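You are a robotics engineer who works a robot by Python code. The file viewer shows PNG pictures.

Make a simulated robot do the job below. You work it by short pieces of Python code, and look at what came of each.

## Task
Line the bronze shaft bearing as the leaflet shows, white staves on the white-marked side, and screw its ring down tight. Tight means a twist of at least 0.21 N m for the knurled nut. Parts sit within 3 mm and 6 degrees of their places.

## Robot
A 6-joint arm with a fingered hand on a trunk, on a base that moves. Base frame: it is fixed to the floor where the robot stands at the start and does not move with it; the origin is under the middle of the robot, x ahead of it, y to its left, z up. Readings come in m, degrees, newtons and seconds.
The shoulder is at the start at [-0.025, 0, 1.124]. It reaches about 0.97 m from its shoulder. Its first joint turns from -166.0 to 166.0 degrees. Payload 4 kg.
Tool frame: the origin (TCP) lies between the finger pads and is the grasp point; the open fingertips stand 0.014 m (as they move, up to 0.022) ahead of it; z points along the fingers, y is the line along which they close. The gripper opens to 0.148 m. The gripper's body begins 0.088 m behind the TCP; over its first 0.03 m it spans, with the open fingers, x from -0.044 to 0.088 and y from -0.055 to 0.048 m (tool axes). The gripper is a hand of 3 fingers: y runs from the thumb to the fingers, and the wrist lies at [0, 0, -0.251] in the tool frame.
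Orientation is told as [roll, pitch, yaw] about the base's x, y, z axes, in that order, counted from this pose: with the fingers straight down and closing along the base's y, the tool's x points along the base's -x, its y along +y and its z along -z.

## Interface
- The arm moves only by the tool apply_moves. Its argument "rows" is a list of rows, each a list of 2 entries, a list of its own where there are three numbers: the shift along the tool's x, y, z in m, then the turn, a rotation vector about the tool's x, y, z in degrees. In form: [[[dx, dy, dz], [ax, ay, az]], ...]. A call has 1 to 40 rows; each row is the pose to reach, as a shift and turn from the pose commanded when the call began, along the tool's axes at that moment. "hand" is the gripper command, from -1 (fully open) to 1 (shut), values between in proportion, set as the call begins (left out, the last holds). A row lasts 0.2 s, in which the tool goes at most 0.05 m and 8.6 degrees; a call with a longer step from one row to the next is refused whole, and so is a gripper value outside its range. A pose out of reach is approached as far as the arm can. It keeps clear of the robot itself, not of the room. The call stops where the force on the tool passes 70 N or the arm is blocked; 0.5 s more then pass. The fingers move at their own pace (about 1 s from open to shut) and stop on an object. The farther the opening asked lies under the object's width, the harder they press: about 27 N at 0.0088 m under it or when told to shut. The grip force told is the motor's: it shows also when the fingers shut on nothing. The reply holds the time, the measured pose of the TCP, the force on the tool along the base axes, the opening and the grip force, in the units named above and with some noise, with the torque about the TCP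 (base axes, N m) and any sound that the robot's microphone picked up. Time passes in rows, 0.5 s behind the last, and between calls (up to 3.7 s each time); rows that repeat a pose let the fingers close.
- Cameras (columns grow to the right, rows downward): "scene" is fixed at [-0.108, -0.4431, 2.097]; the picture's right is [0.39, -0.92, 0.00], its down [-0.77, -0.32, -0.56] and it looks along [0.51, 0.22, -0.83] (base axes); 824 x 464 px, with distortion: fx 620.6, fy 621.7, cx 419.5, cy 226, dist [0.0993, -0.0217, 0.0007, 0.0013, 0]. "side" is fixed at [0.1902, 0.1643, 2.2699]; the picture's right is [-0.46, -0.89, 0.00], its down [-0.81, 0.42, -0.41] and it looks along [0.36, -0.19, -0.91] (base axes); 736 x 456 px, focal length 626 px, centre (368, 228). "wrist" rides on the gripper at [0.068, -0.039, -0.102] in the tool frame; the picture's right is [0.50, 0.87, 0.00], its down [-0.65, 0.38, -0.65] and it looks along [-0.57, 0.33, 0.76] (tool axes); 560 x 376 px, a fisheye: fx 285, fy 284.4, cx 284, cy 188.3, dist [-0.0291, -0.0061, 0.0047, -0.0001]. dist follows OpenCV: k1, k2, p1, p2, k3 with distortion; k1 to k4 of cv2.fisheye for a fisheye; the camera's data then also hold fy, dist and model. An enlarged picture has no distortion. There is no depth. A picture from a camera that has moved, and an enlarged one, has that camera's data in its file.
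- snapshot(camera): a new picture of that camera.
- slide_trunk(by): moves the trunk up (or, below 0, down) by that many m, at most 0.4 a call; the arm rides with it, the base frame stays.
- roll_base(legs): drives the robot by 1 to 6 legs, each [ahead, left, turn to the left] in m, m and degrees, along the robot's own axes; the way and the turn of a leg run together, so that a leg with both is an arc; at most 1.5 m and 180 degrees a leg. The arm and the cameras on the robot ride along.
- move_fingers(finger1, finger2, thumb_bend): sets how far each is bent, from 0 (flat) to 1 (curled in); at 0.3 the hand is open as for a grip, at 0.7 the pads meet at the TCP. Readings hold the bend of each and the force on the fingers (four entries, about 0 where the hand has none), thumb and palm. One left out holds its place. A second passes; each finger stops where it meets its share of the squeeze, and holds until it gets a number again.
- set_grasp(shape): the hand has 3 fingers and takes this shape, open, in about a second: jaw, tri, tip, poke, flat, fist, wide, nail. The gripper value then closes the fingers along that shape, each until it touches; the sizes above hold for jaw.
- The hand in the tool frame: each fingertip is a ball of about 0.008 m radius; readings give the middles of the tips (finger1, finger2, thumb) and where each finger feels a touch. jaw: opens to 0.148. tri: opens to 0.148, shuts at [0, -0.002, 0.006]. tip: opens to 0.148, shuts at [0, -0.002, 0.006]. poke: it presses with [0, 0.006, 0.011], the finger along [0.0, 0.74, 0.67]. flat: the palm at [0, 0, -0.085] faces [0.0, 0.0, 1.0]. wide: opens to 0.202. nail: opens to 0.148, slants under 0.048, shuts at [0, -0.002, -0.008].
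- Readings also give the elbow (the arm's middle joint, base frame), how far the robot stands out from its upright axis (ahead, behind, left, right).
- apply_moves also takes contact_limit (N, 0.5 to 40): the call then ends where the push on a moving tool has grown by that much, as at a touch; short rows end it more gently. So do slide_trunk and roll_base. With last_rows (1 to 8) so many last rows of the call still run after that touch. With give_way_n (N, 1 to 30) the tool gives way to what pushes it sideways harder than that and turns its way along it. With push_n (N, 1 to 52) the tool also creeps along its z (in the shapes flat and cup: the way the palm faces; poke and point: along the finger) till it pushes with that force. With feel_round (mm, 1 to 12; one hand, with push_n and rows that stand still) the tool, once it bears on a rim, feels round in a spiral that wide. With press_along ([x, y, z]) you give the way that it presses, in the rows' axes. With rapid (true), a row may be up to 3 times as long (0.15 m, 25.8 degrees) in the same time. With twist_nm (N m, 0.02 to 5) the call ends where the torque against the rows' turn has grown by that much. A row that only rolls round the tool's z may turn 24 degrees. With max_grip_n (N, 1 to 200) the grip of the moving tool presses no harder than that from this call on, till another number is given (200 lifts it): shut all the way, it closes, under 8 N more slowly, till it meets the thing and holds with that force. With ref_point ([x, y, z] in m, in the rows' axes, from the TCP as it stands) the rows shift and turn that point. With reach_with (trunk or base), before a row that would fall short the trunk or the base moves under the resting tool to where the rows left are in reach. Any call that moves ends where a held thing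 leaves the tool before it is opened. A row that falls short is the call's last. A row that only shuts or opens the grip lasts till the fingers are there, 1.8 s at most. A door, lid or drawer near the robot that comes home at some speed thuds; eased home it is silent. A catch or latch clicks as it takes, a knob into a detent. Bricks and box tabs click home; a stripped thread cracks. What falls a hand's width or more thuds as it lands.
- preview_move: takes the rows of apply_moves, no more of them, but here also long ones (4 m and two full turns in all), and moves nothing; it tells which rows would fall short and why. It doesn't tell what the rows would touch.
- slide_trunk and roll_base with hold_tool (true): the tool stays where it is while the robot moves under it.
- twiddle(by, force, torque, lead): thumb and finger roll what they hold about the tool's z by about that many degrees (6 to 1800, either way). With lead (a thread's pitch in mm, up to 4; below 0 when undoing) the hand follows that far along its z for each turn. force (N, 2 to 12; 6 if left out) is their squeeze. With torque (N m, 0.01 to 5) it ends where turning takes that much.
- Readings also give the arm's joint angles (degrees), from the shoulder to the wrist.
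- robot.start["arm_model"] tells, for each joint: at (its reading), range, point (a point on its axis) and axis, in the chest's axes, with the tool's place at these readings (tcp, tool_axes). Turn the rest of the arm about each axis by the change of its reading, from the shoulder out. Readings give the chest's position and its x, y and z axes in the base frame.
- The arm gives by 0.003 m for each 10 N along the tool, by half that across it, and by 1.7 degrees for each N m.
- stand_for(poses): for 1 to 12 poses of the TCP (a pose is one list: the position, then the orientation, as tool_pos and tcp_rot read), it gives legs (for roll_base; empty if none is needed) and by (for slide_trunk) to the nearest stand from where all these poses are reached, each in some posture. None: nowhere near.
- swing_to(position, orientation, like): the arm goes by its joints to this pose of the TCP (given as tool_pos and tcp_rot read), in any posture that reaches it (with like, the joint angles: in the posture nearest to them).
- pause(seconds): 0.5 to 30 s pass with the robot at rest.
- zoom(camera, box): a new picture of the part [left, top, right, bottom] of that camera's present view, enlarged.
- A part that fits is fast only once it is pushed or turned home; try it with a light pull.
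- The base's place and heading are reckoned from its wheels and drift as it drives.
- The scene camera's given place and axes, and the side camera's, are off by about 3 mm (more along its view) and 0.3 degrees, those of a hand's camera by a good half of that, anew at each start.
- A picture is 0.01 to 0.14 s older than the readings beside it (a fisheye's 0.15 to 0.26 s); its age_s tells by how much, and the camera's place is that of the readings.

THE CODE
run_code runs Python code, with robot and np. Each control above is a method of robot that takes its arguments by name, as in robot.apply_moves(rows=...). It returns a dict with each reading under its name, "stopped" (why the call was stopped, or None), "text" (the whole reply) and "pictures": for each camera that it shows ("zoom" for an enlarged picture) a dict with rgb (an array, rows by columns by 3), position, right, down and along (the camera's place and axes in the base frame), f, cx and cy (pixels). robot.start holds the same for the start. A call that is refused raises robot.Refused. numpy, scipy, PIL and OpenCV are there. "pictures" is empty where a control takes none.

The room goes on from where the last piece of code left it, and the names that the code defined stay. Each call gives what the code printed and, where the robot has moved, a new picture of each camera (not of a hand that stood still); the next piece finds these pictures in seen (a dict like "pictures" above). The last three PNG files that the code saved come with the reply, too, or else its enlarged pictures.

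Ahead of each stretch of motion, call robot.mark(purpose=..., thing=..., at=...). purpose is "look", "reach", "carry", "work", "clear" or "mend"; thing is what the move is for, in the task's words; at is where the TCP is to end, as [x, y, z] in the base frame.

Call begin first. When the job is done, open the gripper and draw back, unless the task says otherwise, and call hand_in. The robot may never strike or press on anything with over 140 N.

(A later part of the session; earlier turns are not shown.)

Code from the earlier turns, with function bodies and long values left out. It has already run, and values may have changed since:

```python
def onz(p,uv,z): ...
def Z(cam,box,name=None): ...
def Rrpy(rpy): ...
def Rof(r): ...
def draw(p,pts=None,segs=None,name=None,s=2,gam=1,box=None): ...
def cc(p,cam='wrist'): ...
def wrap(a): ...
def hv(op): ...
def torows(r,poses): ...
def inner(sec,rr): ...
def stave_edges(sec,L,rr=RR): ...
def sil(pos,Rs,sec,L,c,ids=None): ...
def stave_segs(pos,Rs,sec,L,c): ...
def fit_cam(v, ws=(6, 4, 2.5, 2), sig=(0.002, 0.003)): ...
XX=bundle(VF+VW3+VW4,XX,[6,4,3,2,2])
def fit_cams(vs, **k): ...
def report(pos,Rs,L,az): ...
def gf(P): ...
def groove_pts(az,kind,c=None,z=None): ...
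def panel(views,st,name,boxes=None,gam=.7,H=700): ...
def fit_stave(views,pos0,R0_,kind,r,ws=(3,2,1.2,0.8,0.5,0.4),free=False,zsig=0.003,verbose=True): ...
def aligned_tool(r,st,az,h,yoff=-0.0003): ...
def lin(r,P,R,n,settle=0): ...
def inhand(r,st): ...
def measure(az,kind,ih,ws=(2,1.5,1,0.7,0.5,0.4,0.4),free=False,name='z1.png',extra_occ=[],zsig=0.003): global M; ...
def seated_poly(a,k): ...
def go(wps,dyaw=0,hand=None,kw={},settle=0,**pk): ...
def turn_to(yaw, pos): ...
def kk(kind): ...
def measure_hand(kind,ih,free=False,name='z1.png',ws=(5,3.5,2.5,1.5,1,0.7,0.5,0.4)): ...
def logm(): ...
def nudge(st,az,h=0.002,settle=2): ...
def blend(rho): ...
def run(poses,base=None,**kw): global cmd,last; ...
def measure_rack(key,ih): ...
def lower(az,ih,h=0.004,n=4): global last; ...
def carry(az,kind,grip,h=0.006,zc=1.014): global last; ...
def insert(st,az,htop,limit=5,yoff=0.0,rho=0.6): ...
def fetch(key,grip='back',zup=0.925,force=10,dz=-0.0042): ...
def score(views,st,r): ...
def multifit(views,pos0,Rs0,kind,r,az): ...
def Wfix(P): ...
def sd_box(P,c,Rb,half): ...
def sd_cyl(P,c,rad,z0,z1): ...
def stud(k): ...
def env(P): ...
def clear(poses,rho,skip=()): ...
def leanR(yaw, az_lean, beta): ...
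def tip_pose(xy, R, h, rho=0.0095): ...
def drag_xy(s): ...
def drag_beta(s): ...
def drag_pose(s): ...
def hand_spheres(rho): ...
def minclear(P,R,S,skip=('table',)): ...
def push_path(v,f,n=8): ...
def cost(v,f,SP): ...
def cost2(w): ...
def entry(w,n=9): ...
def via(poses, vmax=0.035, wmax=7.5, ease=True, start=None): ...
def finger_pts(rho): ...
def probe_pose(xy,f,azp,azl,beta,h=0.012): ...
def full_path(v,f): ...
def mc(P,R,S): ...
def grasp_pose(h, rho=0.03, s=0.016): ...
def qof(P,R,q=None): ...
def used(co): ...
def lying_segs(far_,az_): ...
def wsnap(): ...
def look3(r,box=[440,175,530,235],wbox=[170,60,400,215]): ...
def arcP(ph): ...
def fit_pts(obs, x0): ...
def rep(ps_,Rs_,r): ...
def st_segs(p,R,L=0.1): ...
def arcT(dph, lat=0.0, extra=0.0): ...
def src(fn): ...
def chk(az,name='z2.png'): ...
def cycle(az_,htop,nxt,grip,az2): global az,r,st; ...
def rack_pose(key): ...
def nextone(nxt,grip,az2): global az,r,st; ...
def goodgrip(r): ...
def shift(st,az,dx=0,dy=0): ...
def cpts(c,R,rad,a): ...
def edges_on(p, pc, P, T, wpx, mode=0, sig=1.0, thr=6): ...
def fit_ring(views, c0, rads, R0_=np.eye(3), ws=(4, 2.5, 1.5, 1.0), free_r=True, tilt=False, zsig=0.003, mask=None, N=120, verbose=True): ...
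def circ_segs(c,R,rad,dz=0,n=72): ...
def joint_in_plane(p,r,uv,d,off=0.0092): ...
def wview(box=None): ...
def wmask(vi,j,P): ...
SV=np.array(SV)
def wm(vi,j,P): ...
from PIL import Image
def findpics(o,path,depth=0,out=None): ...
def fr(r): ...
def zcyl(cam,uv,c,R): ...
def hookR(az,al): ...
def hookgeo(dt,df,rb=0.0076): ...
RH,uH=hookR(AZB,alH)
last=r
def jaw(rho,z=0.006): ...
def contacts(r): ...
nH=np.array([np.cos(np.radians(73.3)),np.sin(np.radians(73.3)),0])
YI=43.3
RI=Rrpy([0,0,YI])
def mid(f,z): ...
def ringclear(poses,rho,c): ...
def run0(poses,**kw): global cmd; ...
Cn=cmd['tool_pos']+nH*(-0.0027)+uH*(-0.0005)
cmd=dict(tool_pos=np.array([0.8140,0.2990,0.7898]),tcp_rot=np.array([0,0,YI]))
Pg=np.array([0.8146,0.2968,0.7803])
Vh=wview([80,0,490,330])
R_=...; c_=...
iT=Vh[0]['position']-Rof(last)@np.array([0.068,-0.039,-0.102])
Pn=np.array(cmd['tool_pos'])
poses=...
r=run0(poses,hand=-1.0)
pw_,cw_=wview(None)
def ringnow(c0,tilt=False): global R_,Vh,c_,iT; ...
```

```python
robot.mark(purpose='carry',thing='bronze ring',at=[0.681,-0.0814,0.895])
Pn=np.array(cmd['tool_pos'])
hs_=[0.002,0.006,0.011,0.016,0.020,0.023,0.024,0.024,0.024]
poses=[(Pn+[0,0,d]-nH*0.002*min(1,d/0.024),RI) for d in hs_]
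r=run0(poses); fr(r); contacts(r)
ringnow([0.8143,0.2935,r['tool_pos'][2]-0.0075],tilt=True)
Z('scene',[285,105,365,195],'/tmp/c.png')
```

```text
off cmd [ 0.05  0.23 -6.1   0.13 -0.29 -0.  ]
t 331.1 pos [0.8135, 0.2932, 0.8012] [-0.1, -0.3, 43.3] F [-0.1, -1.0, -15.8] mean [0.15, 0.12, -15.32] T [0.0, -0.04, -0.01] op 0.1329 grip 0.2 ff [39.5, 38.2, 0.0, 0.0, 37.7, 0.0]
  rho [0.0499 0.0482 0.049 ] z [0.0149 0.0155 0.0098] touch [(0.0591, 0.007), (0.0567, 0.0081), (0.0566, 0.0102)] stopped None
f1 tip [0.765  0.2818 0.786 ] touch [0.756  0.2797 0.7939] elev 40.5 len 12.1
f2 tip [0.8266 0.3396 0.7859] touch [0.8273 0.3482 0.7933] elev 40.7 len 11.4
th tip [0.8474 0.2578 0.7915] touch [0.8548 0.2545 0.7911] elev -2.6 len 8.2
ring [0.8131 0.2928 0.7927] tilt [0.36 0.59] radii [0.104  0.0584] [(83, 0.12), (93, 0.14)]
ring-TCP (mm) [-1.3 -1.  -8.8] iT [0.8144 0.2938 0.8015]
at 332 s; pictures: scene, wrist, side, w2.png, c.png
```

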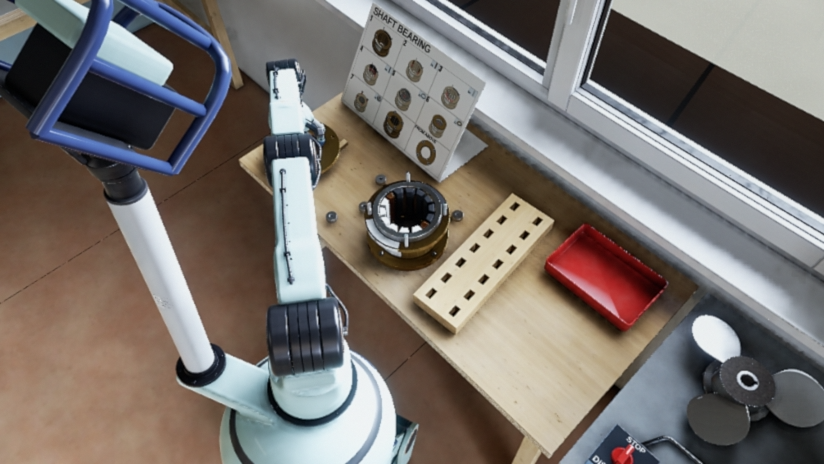

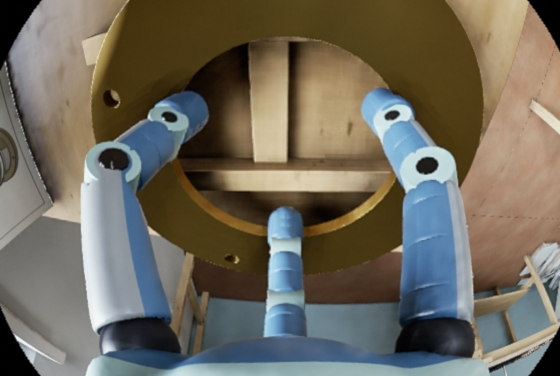

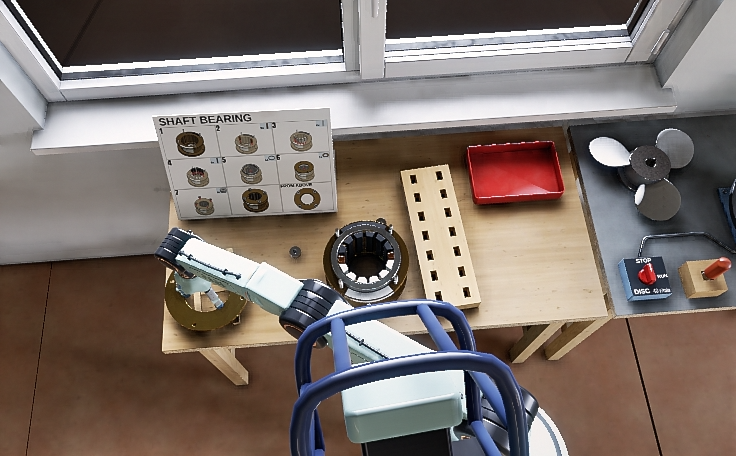

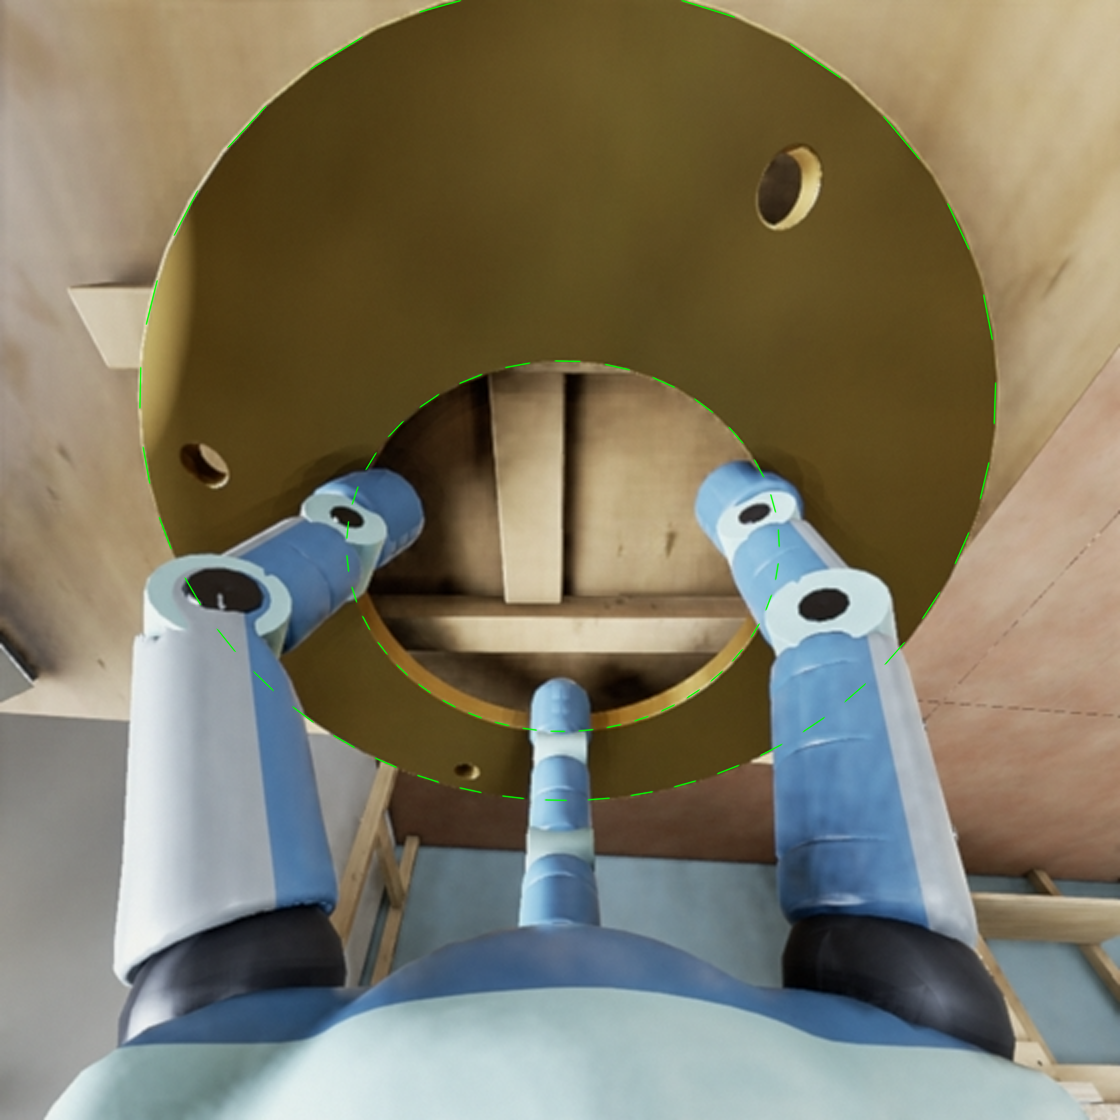

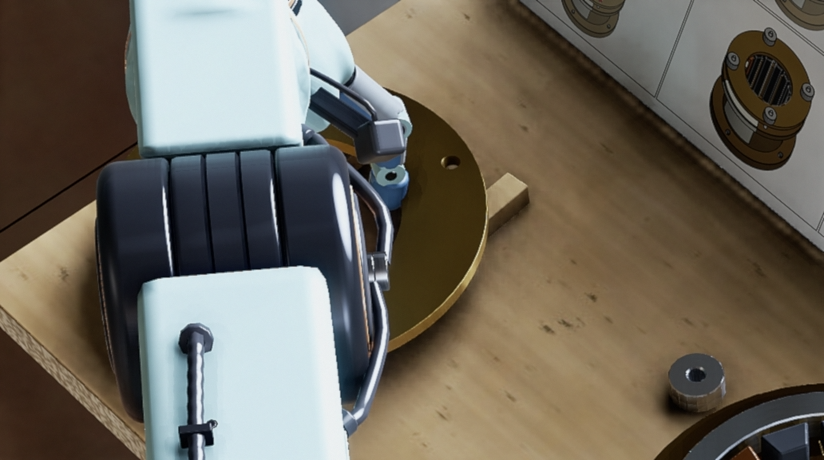

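```python
def ring_tool(prev=None):
    """ring pose in the tool frame from the wrist camera alone (no pose noise)"""
    V_=wview([80,0,490,330]); cam=V_[1]
    Rc=np.c_[cam['right'],cam['down'],cam['along']]; Rraw=np.c_[V_[0]['right'],V_[0]['down'],V_[0]['along']]
    Rt=Rof(last); Pt=V_[0]['position']-Rt@np.array([0.068,-0.039,-0.102])
    c0=Pt+Rt@(prev if prev is not None else np.array([0,0,0.009]))
    c,R,rr=fit_ring([V_],c0,[(0.1040,0),(0.0584,0)],free_r=False,tilt=True,zsig=0.005,ws=(5,3,2,1.2,1.0),verbose=False,N=240)
    # camera frame -> independent of pose noise
    cc_=Rc.T@(c-cam['position']); nc=Rc.T@R[:,2]
    return V_,c,R,cc_,nc
A0=ring_tool(); print(A0[3].round(5),A0[4].round(4))
pw_,cw_=wview(None)
for nm,d,uvs in (('thumb',np.array([0,-1.,0]),[(113,160),(170,117)]),('f1',np.array([0.866,0.5,0]),[(427,166),(392,116)])):
    for uv in uvs: print(nm,uv,joint_in_plane(cw_,last,uv,d))
r=robot.pause(seconds=1.0); last=r; fr(r)
A1=ring_tool(); print(A1[3].round(5),A1[4].round(4))
print('shift mm',((A1[3]-A0[3])*1000).round(2),'tilt deg',np.degrees(np.linalg.norm(A1[4]-A0[4])).round(2))
```

```text
[ 0.0012 -0.0136  0.1348] [-0.0123  0.6554 -0.7552]
thumb (113, 160) [ 0.0616 -0.0437]
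thumb (170, 117) [ 0.0541 -0.0112]
f1 (427, 166) [ 0.0532 -0.0414]
f1 (392, 116) [ 0.0524 -0.0091]
t 335.8 pos [0.8134, 0.2932, 0.8009] [-0.1, -0.3, 43.3] F [0.3, 0.3, -15.5] mean [0.15, 0.2, -15.62] T [0.02, -0.02, 0.02] op 0.1329 grip 0.1 ff [40.4, 37.1, 0.1, 0.1, 37.4, 0.1]
  rho [0.0499 0.0484 0.049 ] z [0.0149 0.0151 0.0098] touch [(0.0572, 0.0074), (0.0555, 0.0084), (0.0574, 0.0099)] stopped None
[ 0.0012 -0.0136  0.1349] [-0.0126  0.6556 -0.755 ]
shift mm [-0.01 -0.01  0.02] tilt deg 0.03
at 336 s; pictures: scene, wrist, side, 702_zoom.png, 705_zoom.png
```

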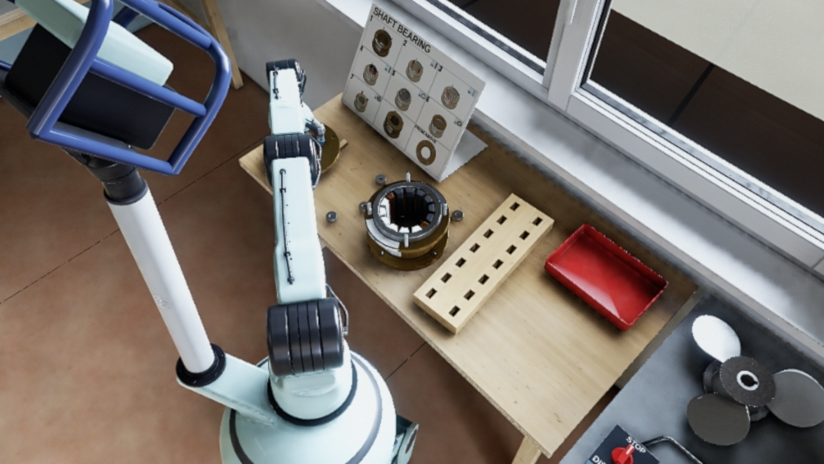

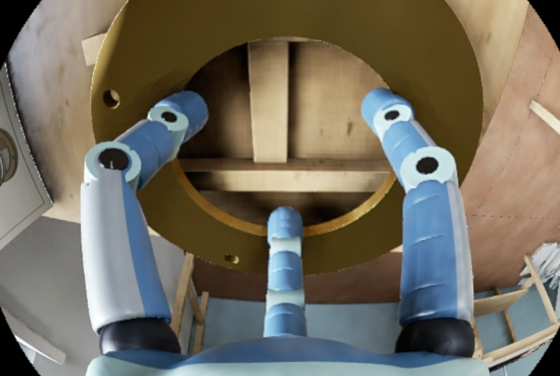

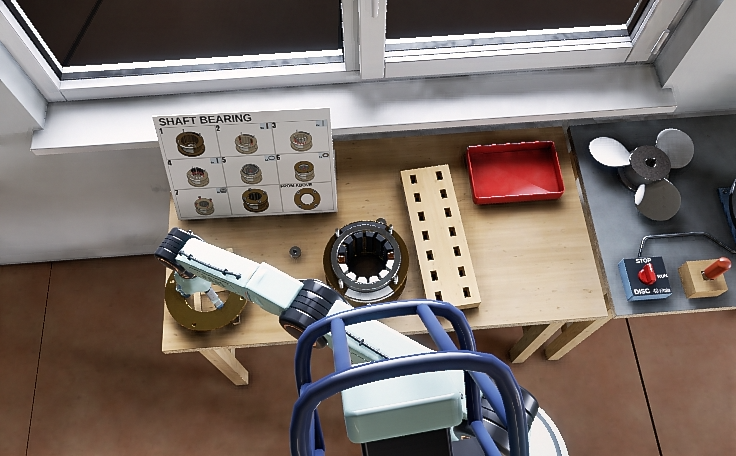

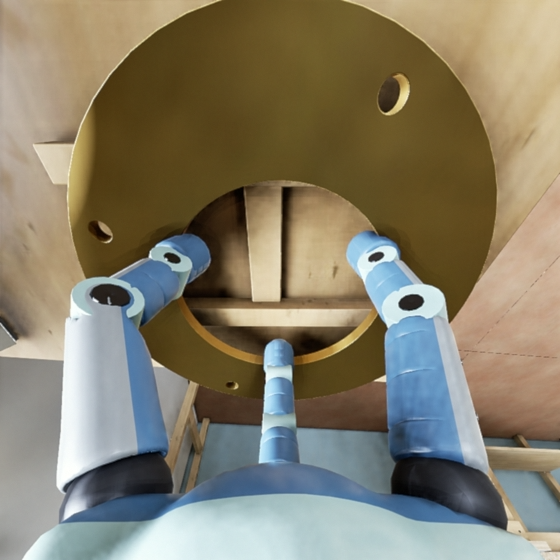

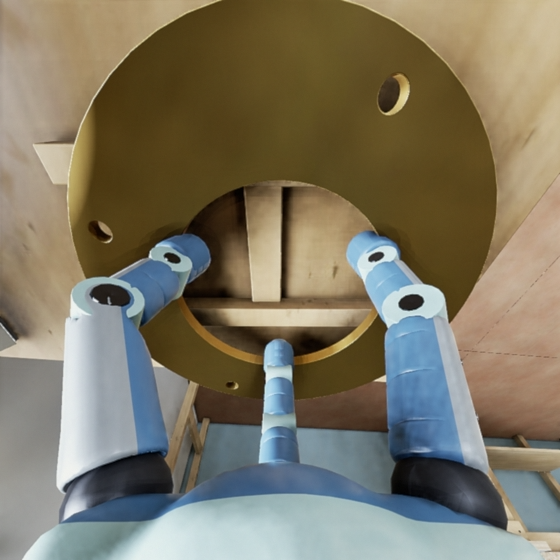

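```python
HCX=np.array(XX[0:2]); print(HCX)
Pn=np.array(cmd['tool_pos'])
dirn=np.r_[HCX-Pn[:2],0]; Ltot=np.linalg.norm(dirn); dirn/=Ltot; print(Ltot)
def smooth(n): 
    u=np.arange(1,n+1)/n; return u*u*(3-2*u)
poses=[(Pn+dirn*0.05*f+[0,0,0.022*f],Rrpy([0,0,YI-3.0*f])) for f in smooth(7)]
r=run0(poses); fr(r)
A2=ring_tool(); print(A2[3].round(5),A2[4].round(4))
print('shift mm',((A2[3]-A0[3])*1000).round(2),'tilt deg',np.degrees(np.linalg.norm(A2[4]-A0[4])).round(2))
```

```text
[ 0.681  -0.0814]
0.3970860241489021
off cmd [-0.37  1.47 -6.3   0.28 -0.02  0.3 ]
t 339.7 pos [0.7964, 0.2473, 0.823] [0.2, -0.2, 40.6] F [-0.1, 0.0, -15.7] mean None T [0.0, -0.01, -0.04] op 0.133 grip 0.1 ff [35.1, 36.3, 0.0, 0.1, 38.7, 0.0]
  rho [0.0484 0.0477 0.05  ] z [0.0151 0.0151 0.0089] touch [(0.0574, 0.0076), (0.0569, 0.0087), (0.0574, 0.0099)] stopped None
[ 0.0006 -0.0137  0.1348] [-0.0062  0.6608 -0.7506]
shift mm [-0.55 -0.02 -0.02] tilt deg 0.54
at 340 s; pictures: scene, wrist, side, 708_zoom.png
```

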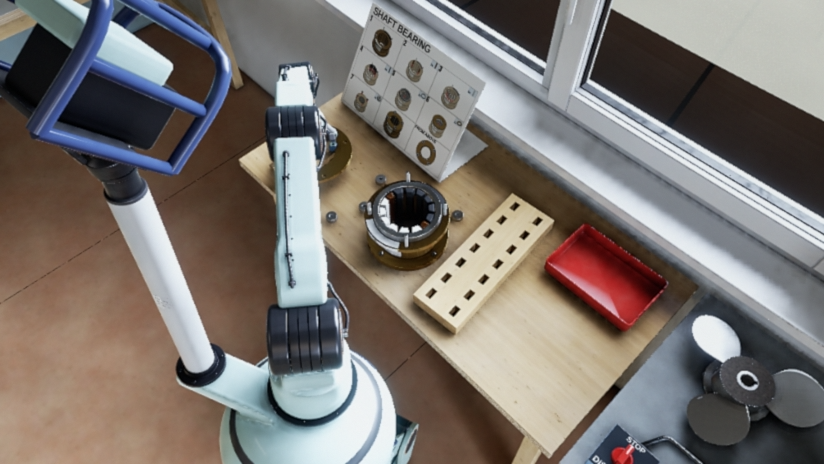

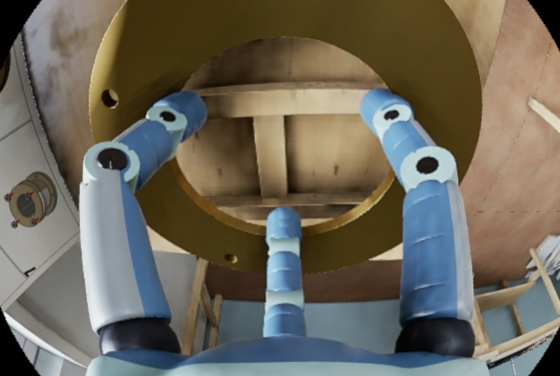

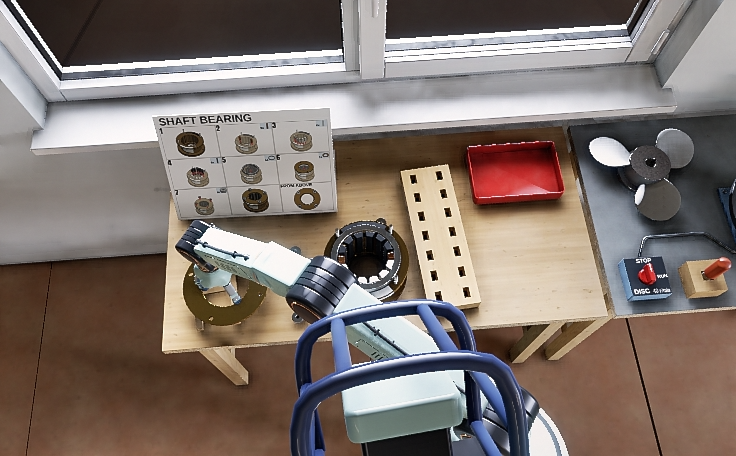

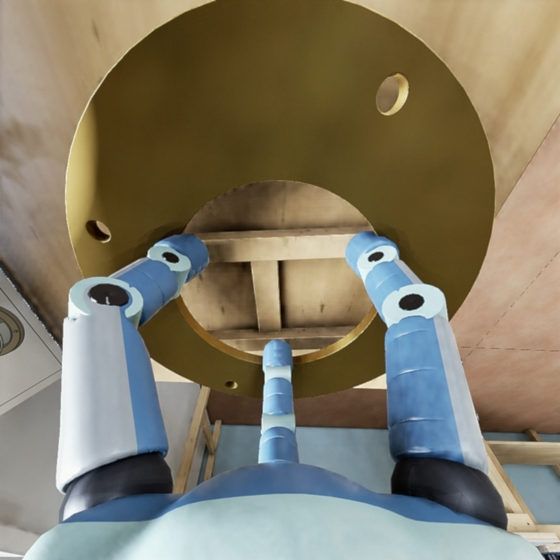

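```python
Pn=np.array(cmd['tool_pos']); y0=cmd['tcp_rot'][2]; YF=17.4
Pend=np.r_[HCX+np.array([0.0003,0.0008]),0.938]
n=24; f=smooth(n)
sm=lambda u:np.clip(u,0,1)**2*(3-2*np.clip(u,0,1))
poses=[]
for i,fi in enumerate(f):
    u=(i+1)/n
    z_=Pn[2]+(0.954-Pn[2])*sm(u/0.46)+(0.938-0.954)*sm((u-0.74)/0.26)
    poses.append((np.r_[Pn[:2]+(Pend[:2]-Pn[:2])*fi,z_],Rrpy([0,0,y0+(YF-y0)*fi])))
for P_,R_ in poses: print(round(np.linalg.norm(P_[:2]-HCX),3),round(P_[2]-0.0063-0.0168,4),end=' | ')
pv=robot.preview_move(rows=torows(cmd,poses)); print(pv['text'])
zz_=np.array([Pn[2]]+[p_[0][2] for p_ in poses]); print('max acc',np.abs(np.diff(zz_,2)).max()/0.04)
```

```text
0.345 0.8091 | 0.34 0.817 | 0.332 0.8288 | 0.321 0.8434 | 0.308 0.8598 | 0.293 0.8767 | 0.276 0.893 | 0.257 0.9077 | 0.238 0.9197 | 0.217 0.9278 | 0.196 0.9309 | 0.174 0.9309 | 0.152 0.9309 | 0.131 0.9309 | 0.11 0.9309 | 0.091 0.9309 | 0.072 0.9309 | 0.055 0.9308 | 0.04 0.9293 | 0.027 0.9262 | 0.016 0.9224 | 0.008 0.9188 | 0.003 0.916 | 0.001 0.9149 | every row is in reach
fingertips at the last pose, as now bent (base frame): [[0.632, -0.069, 0.921], [0.713, -0.045, 0.922], [0.695, -0.127, 0.927]]
max acc 0.12566632734947736
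at 342 s; pictures: scene, wrist, side
```

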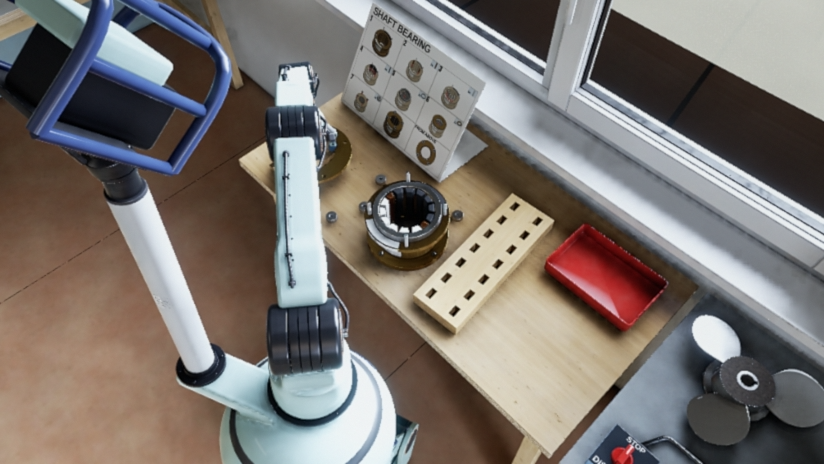

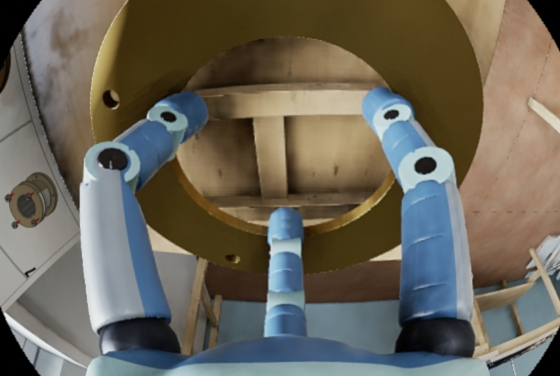

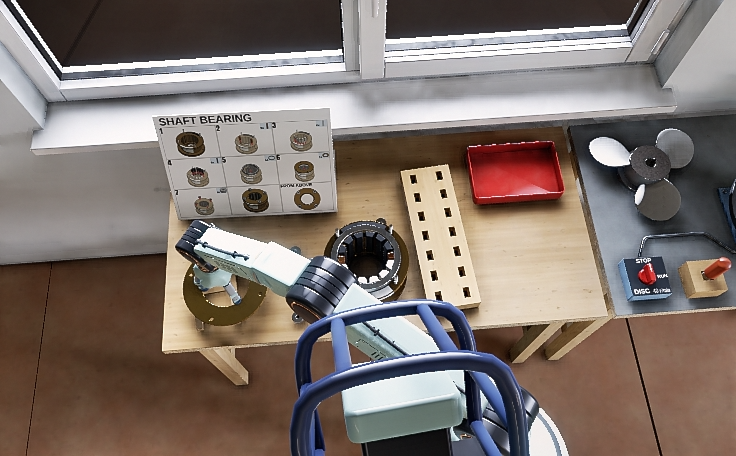

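```python
A3=ring_tool(); d_=(A3[3]-A0[3]); ax_=d_@A0[4]
print('shift mm',(d_*1000).round(2),'axial',round(ax_*1000,2),'tilt deg',np.degrees(np.linalg.norm(A3[4]-A0[4])).round(2))
if abs(ax_)<0.0005:
    robot.mark(purpose='carry',thing='bronze ring',at=[0.681,-0.0814,0.933])
    r=run0(poses); fr(r)
    A4=ring_tool(); d_=(A4[3]-A0[3])
    print('shift mm',(d_*1000).round(2),'axial',round(d_@A0[4]*1000,2),'tilt deg',np.degrees(np.linalg.norm(A4[4]-A0[4])).round(2))
    print('ring',A4[1].round(4),A4[2][:,2].round(4))
    Image.fromarray(A4[0][0]['rgb']).resize((1120,1120),Image.LANCZOS).save('/tmp/w.png')
    pS=Z('side',[305,195,425,305],'/tmp/s.png'); pC=Z('scene',[335,150,485,260],'/tmp/c.png')
```

```text
shift mm [0.19 0.07 0.03] axial 0.02 tilt deg 0.5
off cmd [-0.72  0.88 -5.8   0.25 -0.13  0.2 ]
t 349.1 pos [0.6806, -0.0797, 0.9322] [0.2, -0.2, 17.6] F [1.0, 0.0, -15.2] mean None T [0.02, -0.02, 0.0] op 0.1328 grip 0.0 ff [36.1, 37.0, 0.0, 0.1, 38.1, 0.0]
  rho [0.049  0.049  0.0506] z [0.0145 0.0146 0.0091] touch [(0.0574, 0.0065), (0.0568, 0.0115), (0.0572, 0.0094)] stopped None
shift mm [-0.1   0.07  0.36] axial -0.23 tilt deg 0.74
ring [ 0.6802 -0.0821  0.9225] [0.0116 0.003  0.9999]
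at 350 s; pictures: scene, wrist, side, w.png, s.png, c.png
```

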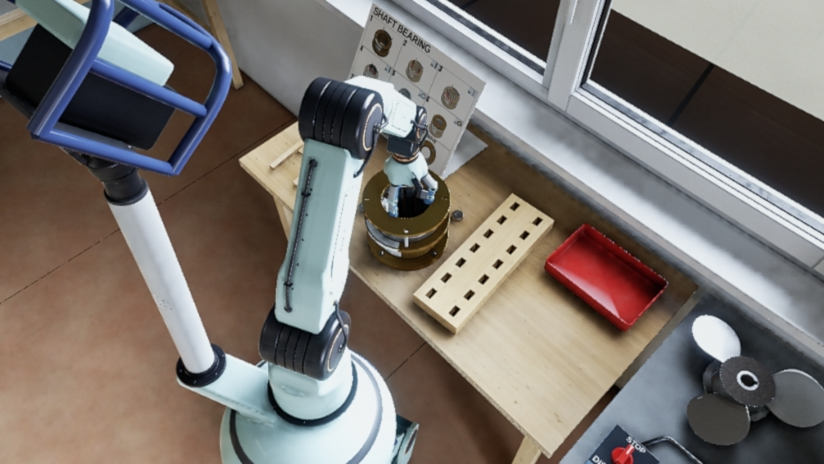

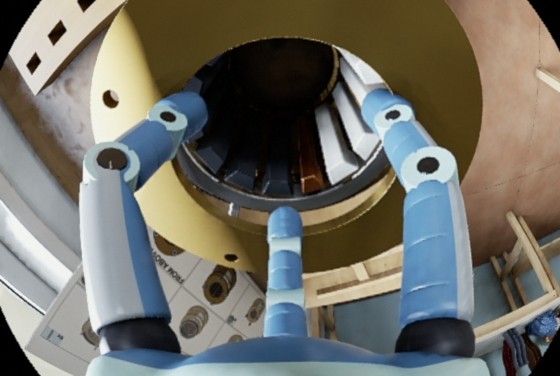

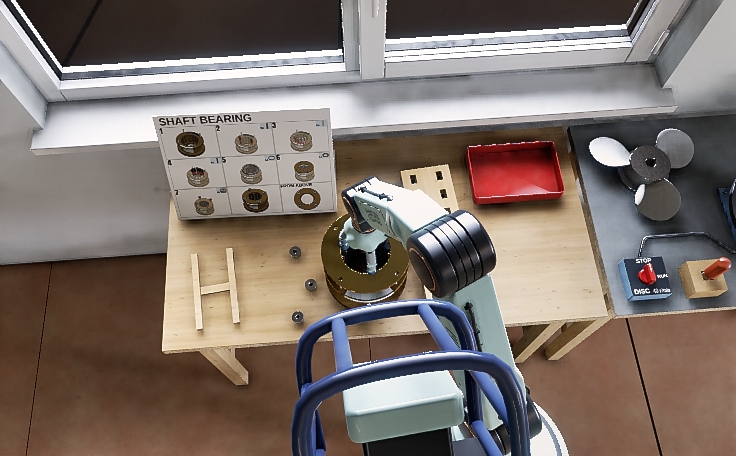

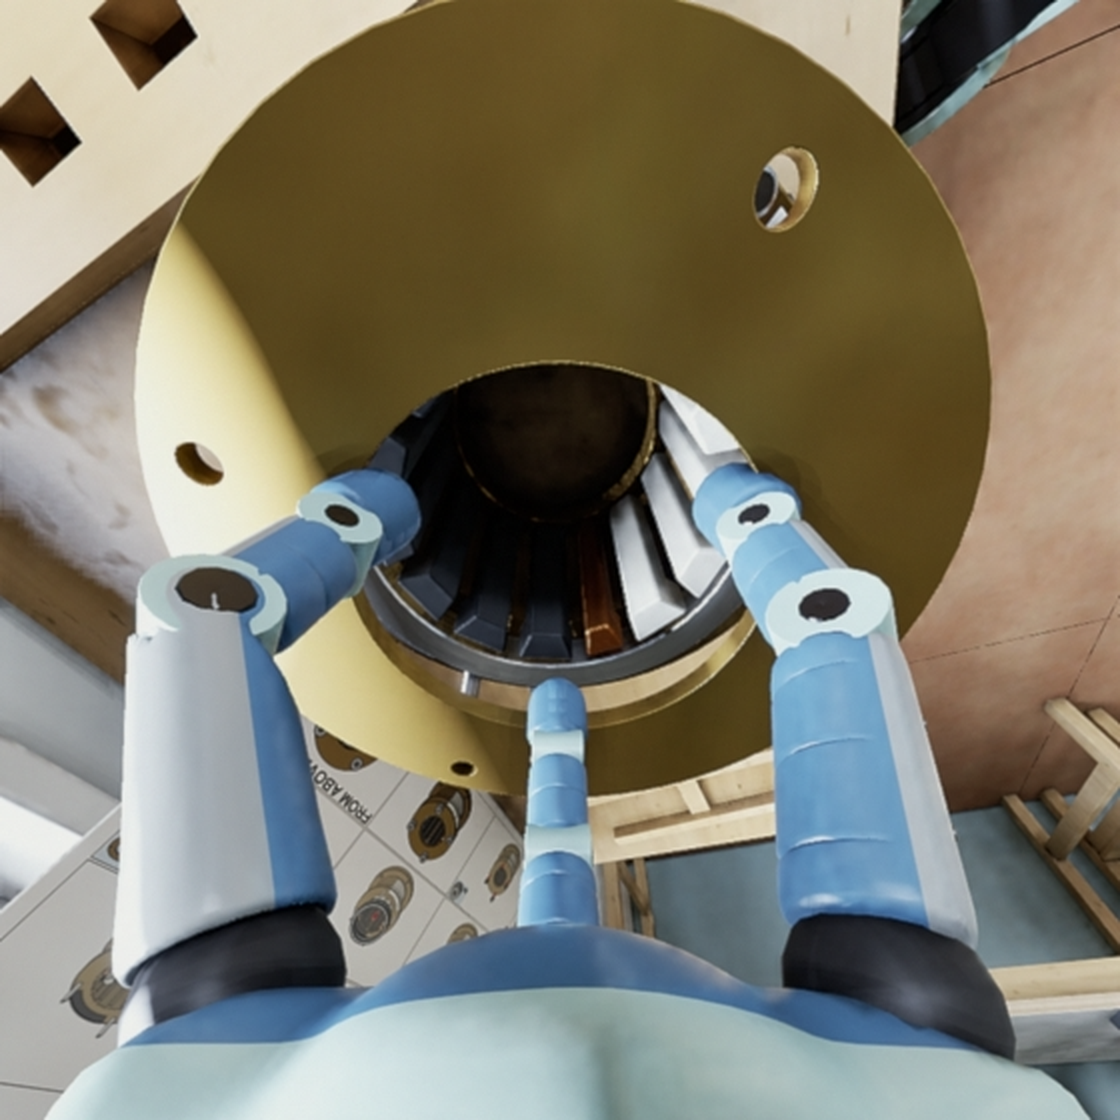

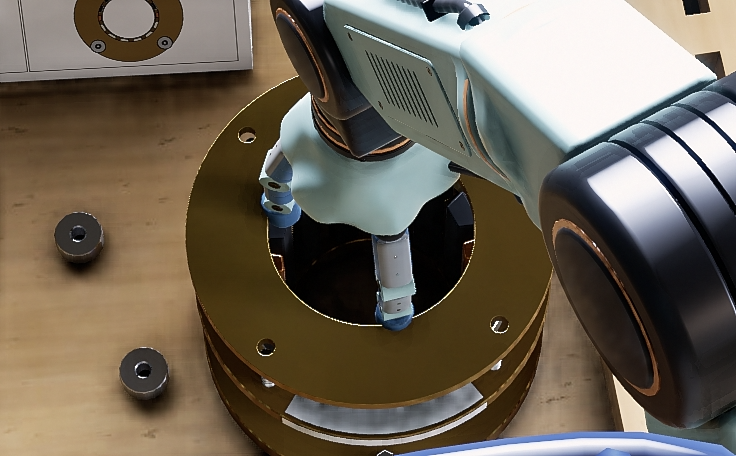

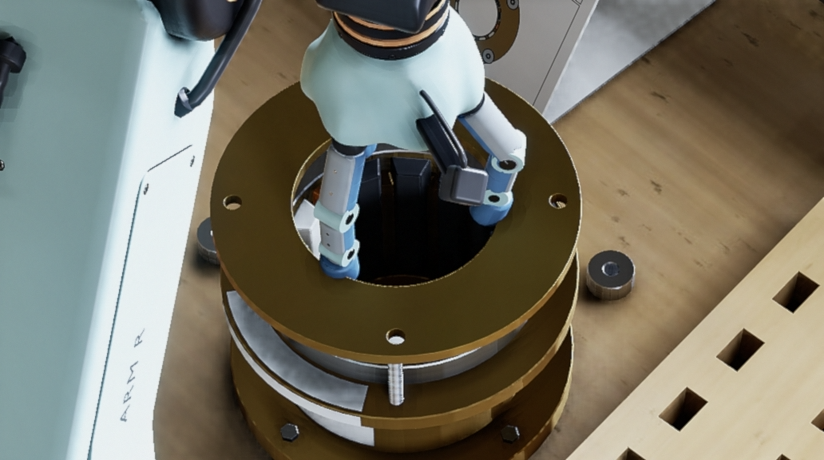

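```python
pS=Z('side',[305,195,425,305],None); pC=Z('scene',[335,150,485,260],None)
VS=(pS,cc(pS,'side')); VC=(pC,cc(pC,'scene'))
cF,RF,_=fit_ring([VS,VC],np.array([0.6805,-0.0815,0.9228]),[(0.1040,0),(0.0584,0)],free_r=False,tilt=True,zsig=0.003,ws=(3,2,1.2,1.0))
def holefit(V_,c0,R):
    c,_,rr=fit_ring([V_],c0,[(0.00525,0)],R0_=R,free_r=True,tilt=False,zsig=1e-6,ws=(2,1.3,0.9),N=48,verbose=False); return c,rr[0]
studs=np.array([[HCX[0]+0.0913*np.cos(np.radians(22.16+90*k)),HCX[1]+0.0913*np.sin(np.radians(22.16+90*k))] for k in range(4)])
print('SV',SV)
for nm,V_,uvs in (('side',VS,[(247,135),(266,346),(499.5,325)]),('scene',VC,[(232.5,202),(396,336),(558,201)])):
    for uv in uvs:
        h=onz(V_[1],uv,cF[2]); z_=cF[2]-((h-cF)[:2]@RF[:2,2]); h=onz(V_[1],uv,z_)
        h2,rh_=holefit(V_,h,RF)
        k=np.argmin(np.linalg.norm(studs-h[:2],axis=1))
        print(nm,k,'hole-stud mm',((h[:2]-studs[k])*1000).round(1),((h2[:2]-studs[k])*1000).round(1),round(rh_*1000,2),'az',round(np.degrees(np.arctan2(*(h2-cF)[1::-1]))%90,2))
A5=ring_tool(); print('wrist ring',A5[1].round(4),A5[2][:,2].round(4), 'axial',round((A5[3]-A0[3])@A0[4]*1000,2))
cam=A5[0][1]
for uv in ((785/2,189/2),(199/2,463/2),(463/2,768/2)):
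    h=onz(cam,uv,A5[1][2]); z_=A5[1][2]-((h-A5[1])[:2]@A5[2][:2,2]); h=onz(cam,uv,z_); h2,rh_=holefit(A5[0],h,A5[2])
    k=np.argmin(np.linalg.norm(studs-h[:2],axis=1))
    print('wrist',k,((h2[:2]-studs[k])*1000).round(1),round(rh_*1000,2),'az',round(np.degrees(np.arctan2(*(h2-A5[1])[1::-1]))%90,2))
sg=[]
for k in range(4): sg+=circ_segs(np.r_[studs[k],0.9048],np.eye(3),0.003,n=24)+circ_segs(np.r_[studs[k],0.9038],np.eye(3),0.004,n=24)
draw(cam,segs=sg,name='/tmp/w.png',s=8,box=(350,55,440,135))
draw(cam,segs=sg,name='/tmp/w2.png',s=8,box=(195,310,275,400))
```

```text
ring [ 0.6805 -0.0805  0.9215] tilt [-0.35  1.  ] radii [0.104  0.0584] [(84, 0.15), (89, 0.27), (103, 0.15), (79, 0.14)]
SV [[ 0.6467  0.003   0.9042]
 [ 0.5962 -0.1159  0.9056]
 [ 0.7154 -0.1657  0.905 ]
 [ 0.7657 -0.0468  0.9044]]
side 0 hole-stud mm [-1.2  3. ] [-1.5  3.1] 5.2 az 23.65
side 1 hole-stud mm [-2.  -0.3] [-2.8 -1. ] 4.62 az 23.97
side 2 hole-stud mm [-0.4 -0.7] [-1.2 -0.8] 4.14 az 22.99
scene 1 hole-stud mm [-1.7  0.3] [-3.2 -0.3] 5.07 az 23.99
scene 2 hole-stud mm [ 0.3 -1. ] [-0.3 -1.9] 5.02 az 23.81
scene 3 hole-stud mm [0.9 2. ] [1.3 2. ] 5.19 az 23.47
wrist ring [ 0.6803 -0.0834  0.9214] [-0.0211  0.0139  0.9997] axial -1.39
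wrist 2 [ 0.3 -4.5] 4.65 az 23.79
wrist 3 [ 1.6 -1.2] 4.88 az 23.7
wrist 0 [-2.1  0.7] 5.05 az 24.09
at 354 s; pictures: w.png, w2.png
```

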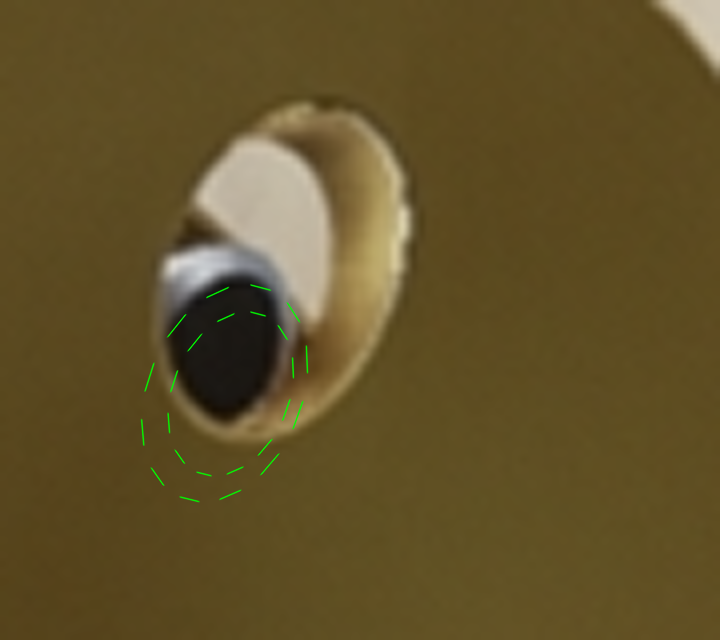

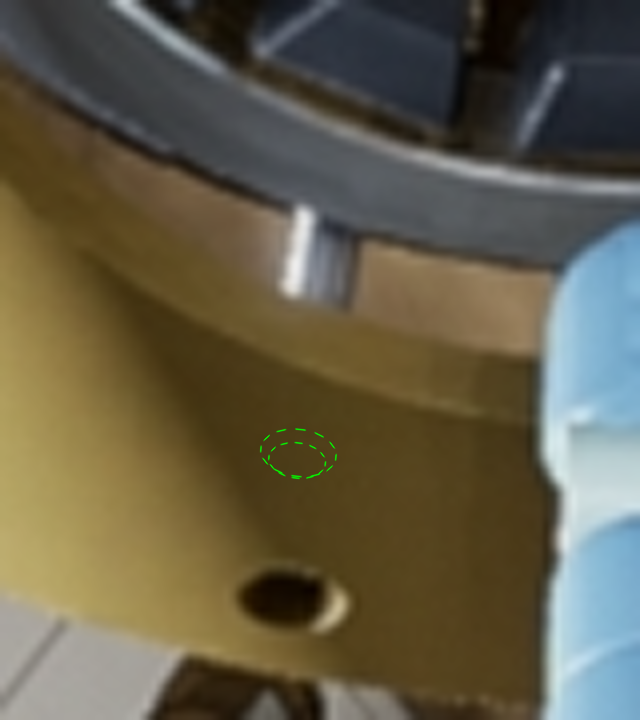

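```python
robot.mark(purpose='carry',thing='bronze ring',at=[0.681,-0.0814,0.902])
Pn=np.array(cmd['tool_pos']); y0=cmd['tcp_rot'][2]
Pxy=Pn[:2]+[0.0003,-0.0007]; R6=Rrpy([0,0,y0-1.5])
dzs=[0.001,0.003,0.0055,0.008,0.0105,0.013,0.016,0.019,0.022,0.025,0.0275,0.030,0.032]
poses=[]
for i,d in enumerate(dzs):
    f=min(1,(i+1)/2)
    poses.append((np.r_[Pn[:2]+(Pxy-Pn[:2])*f,Pn[2]-d],Rrpy([0,0,y0-1.5*f])))
r=run0(poses,contact_limit=6); fr(r); contacts(r); print(cmd)
pw_,cw_=wview(None); Image.fromarray(pw_['rgb']).resize((1120,752),Image.LANCZOS).save('/tmp/w.png')
pS=Z('side',[305,195,425,305],'/tmp/s.png'); pC=Z('scene',[335,150,485,260],'/tmp/c.png')
```

```text
STOPPED stopped in row 2: the force on the tool changed by as much as was asked; the commanded pose now lies on the row's line, as far along as the tool got
off cmd [-0.32  0.88 -0.    0.43 -0.4   0.9 ]
t 354.5 pos [0.6813, -0.0804, 0.9348] [0.3, -0.5, 16.8] F [0.4, 1.0, -0.1] mean None T [-0.02, -0.01, -0.02] op 0.148 grip 0.1 ff [0.0, 0.1, 0.0, 0.0, 0.1, 0.1]
  rho [0.0826 0.085  0.0846] z [0.0069 0.0046 0.0045] touch [] stopped stopped in row 2: the force on the tool changed by as much as was asked; the commanded pose now lies on the row's line, as far along as the tool got
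f1 no touch [ 0.601  -0.0613  0.9275]
f2 no touch [ 0.7386 -0.0175  0.9311]
th no touch [ 0.706  -0.1613  0.9299]
{'tool_pos': array([ 0.6816, -0.0811,  0.9348]), 'tcp_rot': array([ 0.0455, -0.0747, 16.0352])}
at 355 s; pictures: scene, wrist, side, w.png, s.png, c.png
```

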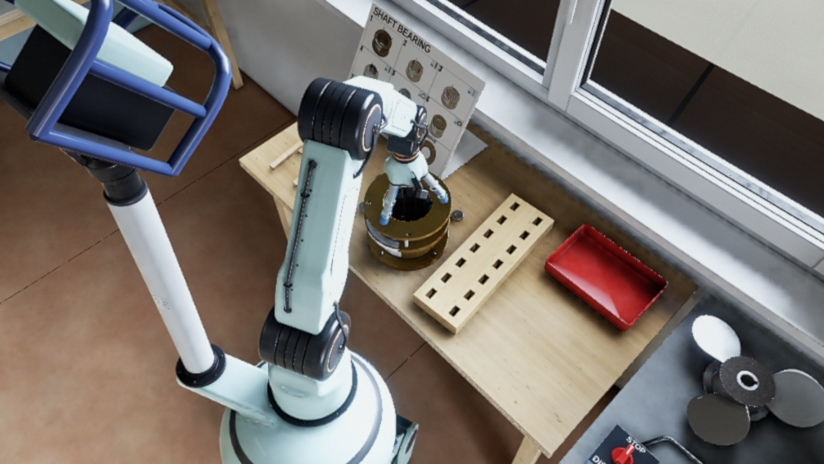

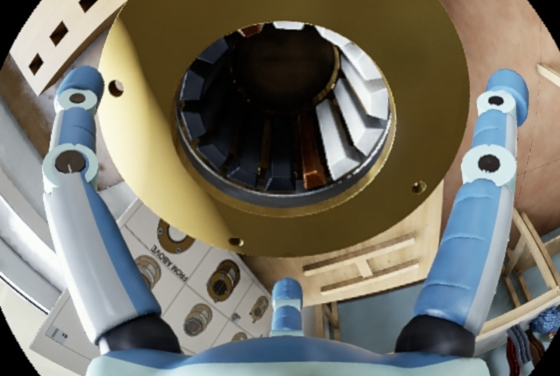

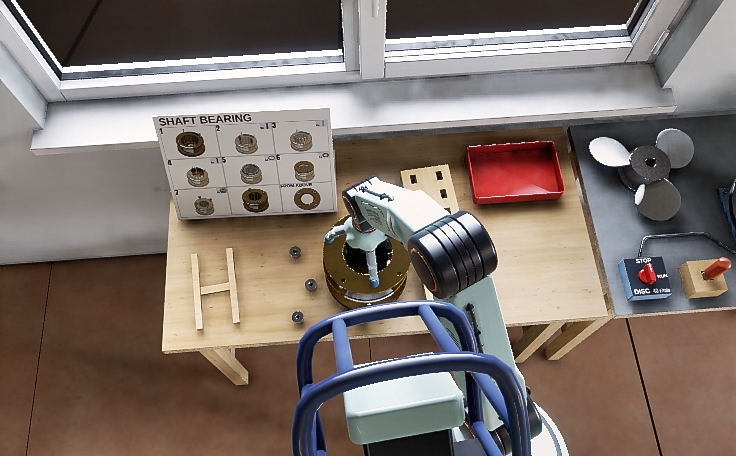

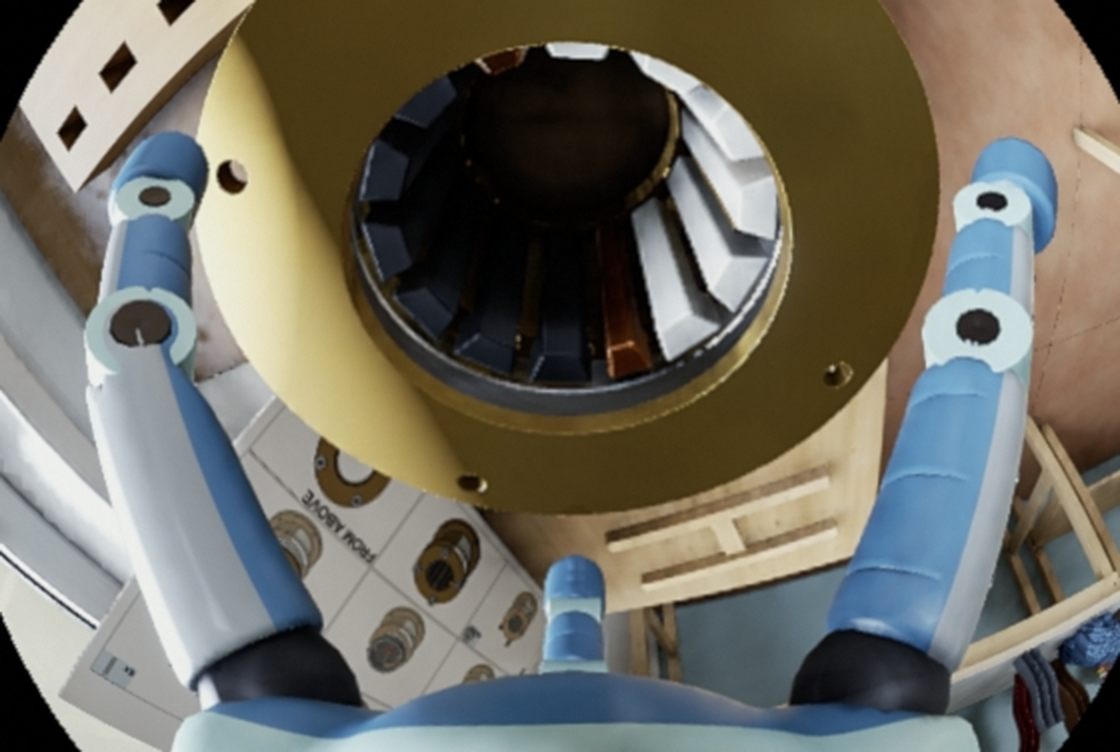

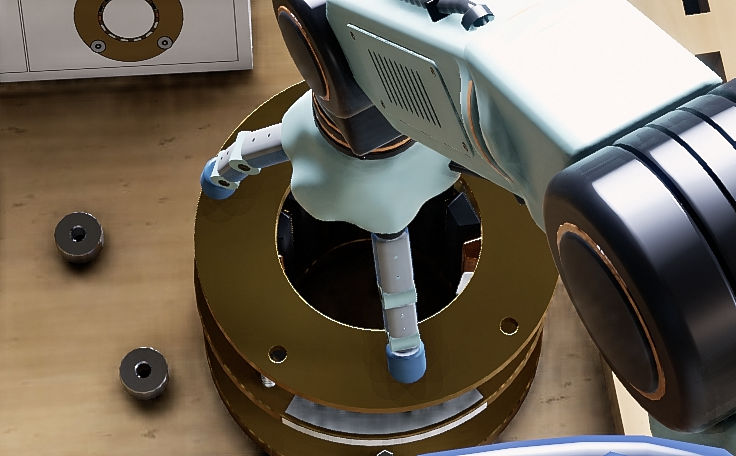

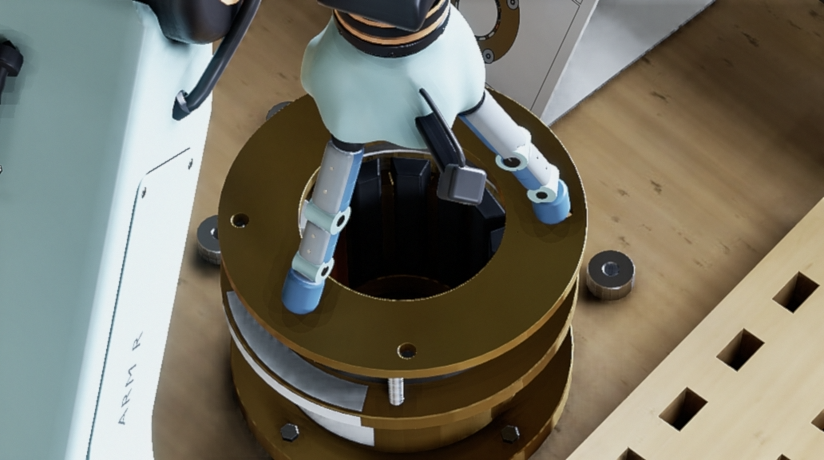

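```python
pS=Z('side',[305,195,425,305],None); pC=Z('scene',[335,150,485,260],None)
VS=(pS,cc(pS,'side')); VC=(pC,cc(pC,'scene'))
cF,RF,_=fit_ring([VS,VC],np.array([0.680,-0.0865,0.9128]),[(0.1040,0),(0.0584,0)],free_r=False,tilt=True,zsig=0.003,ws=(5,3,2,1.2,1.0))
for nm,V_,uvs in (('side',VS,[(277.5,354),(509,326)]),('scene',VC,[(240,220.5),(406.5,351)])):
    for uv in uvs:
        h=onz(V_[1],uv,cF[2]); z_=cF[2]-((h-cF)[:2]@RF[:2,2]); h=onz(V_[1],uv,z_)
        h2,rh_=holefit(V_,h,RF)
        k=np.argmin(np.linalg.norm(studs-h[:2],axis=1))
        print(nm,k,'hole-stud mm',((h[:2]-studs[k])*1000).round(1),((h2[:2]-studs[k])*1000).round(1),round(rh_*1000,2),'az',round(np.degrees(np.arctan2(*(h2-cF)[1::-1]))%90,2))
Vh=wview([80,0,490,330])
c_,R_,rr_=fit_ring([Vh],cF,[(0.1040,0),(0.0584,0)],free_r=False,tilt=True,zsig=0.003,ws=(5,3,2,1.2,1.0))
iT=Vh[0]['position']-Rof(last)@np.array([0.068,-0.039,-0.102]); print('iT',iT)
sg=circ_segs(c_,R_,0.104)+circ_segs(c_,R_,0.0584)
for k in range(4): sg+=circ_segs(np.r_[studs[k],0.9048],np.eye(3),0.003,n=24)
draw(Vh[1],segs=sg,name='/tmp/w.png')
```

```text
ring [ 0.6796 -0.0842  0.9127] tilt [-0.44  0.49] radii [0.104  0.0584] [(81, 0.16), (94, 0.29), (99, 0.17), (82, 0.13)]
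side 1 hole-stud mm [-6. -5.] [-5.5 -5.2] 4.53 az 25.09
side 2 hole-stud mm [-0.4 -7.1] [ 0.2 -7.3] 4.55 az 25.11
scene 1 hole-stud mm [-5.8 -5.6] [-5.2 -5.5] 4.45 az 25.01
scene 2 hole-stud mm [-0.7 -7.5] [-0.1 -7.7] 4.37 az 25.3
ring [ 0.679  -0.0861  0.9129] tilt [-0.55 -0.12] radii [0.104  0.0584] [(106, 0.14), (112, 0.15)]
iT [ 0.682  -0.0806  0.9343]
at 355 s; pictures: w.png
```

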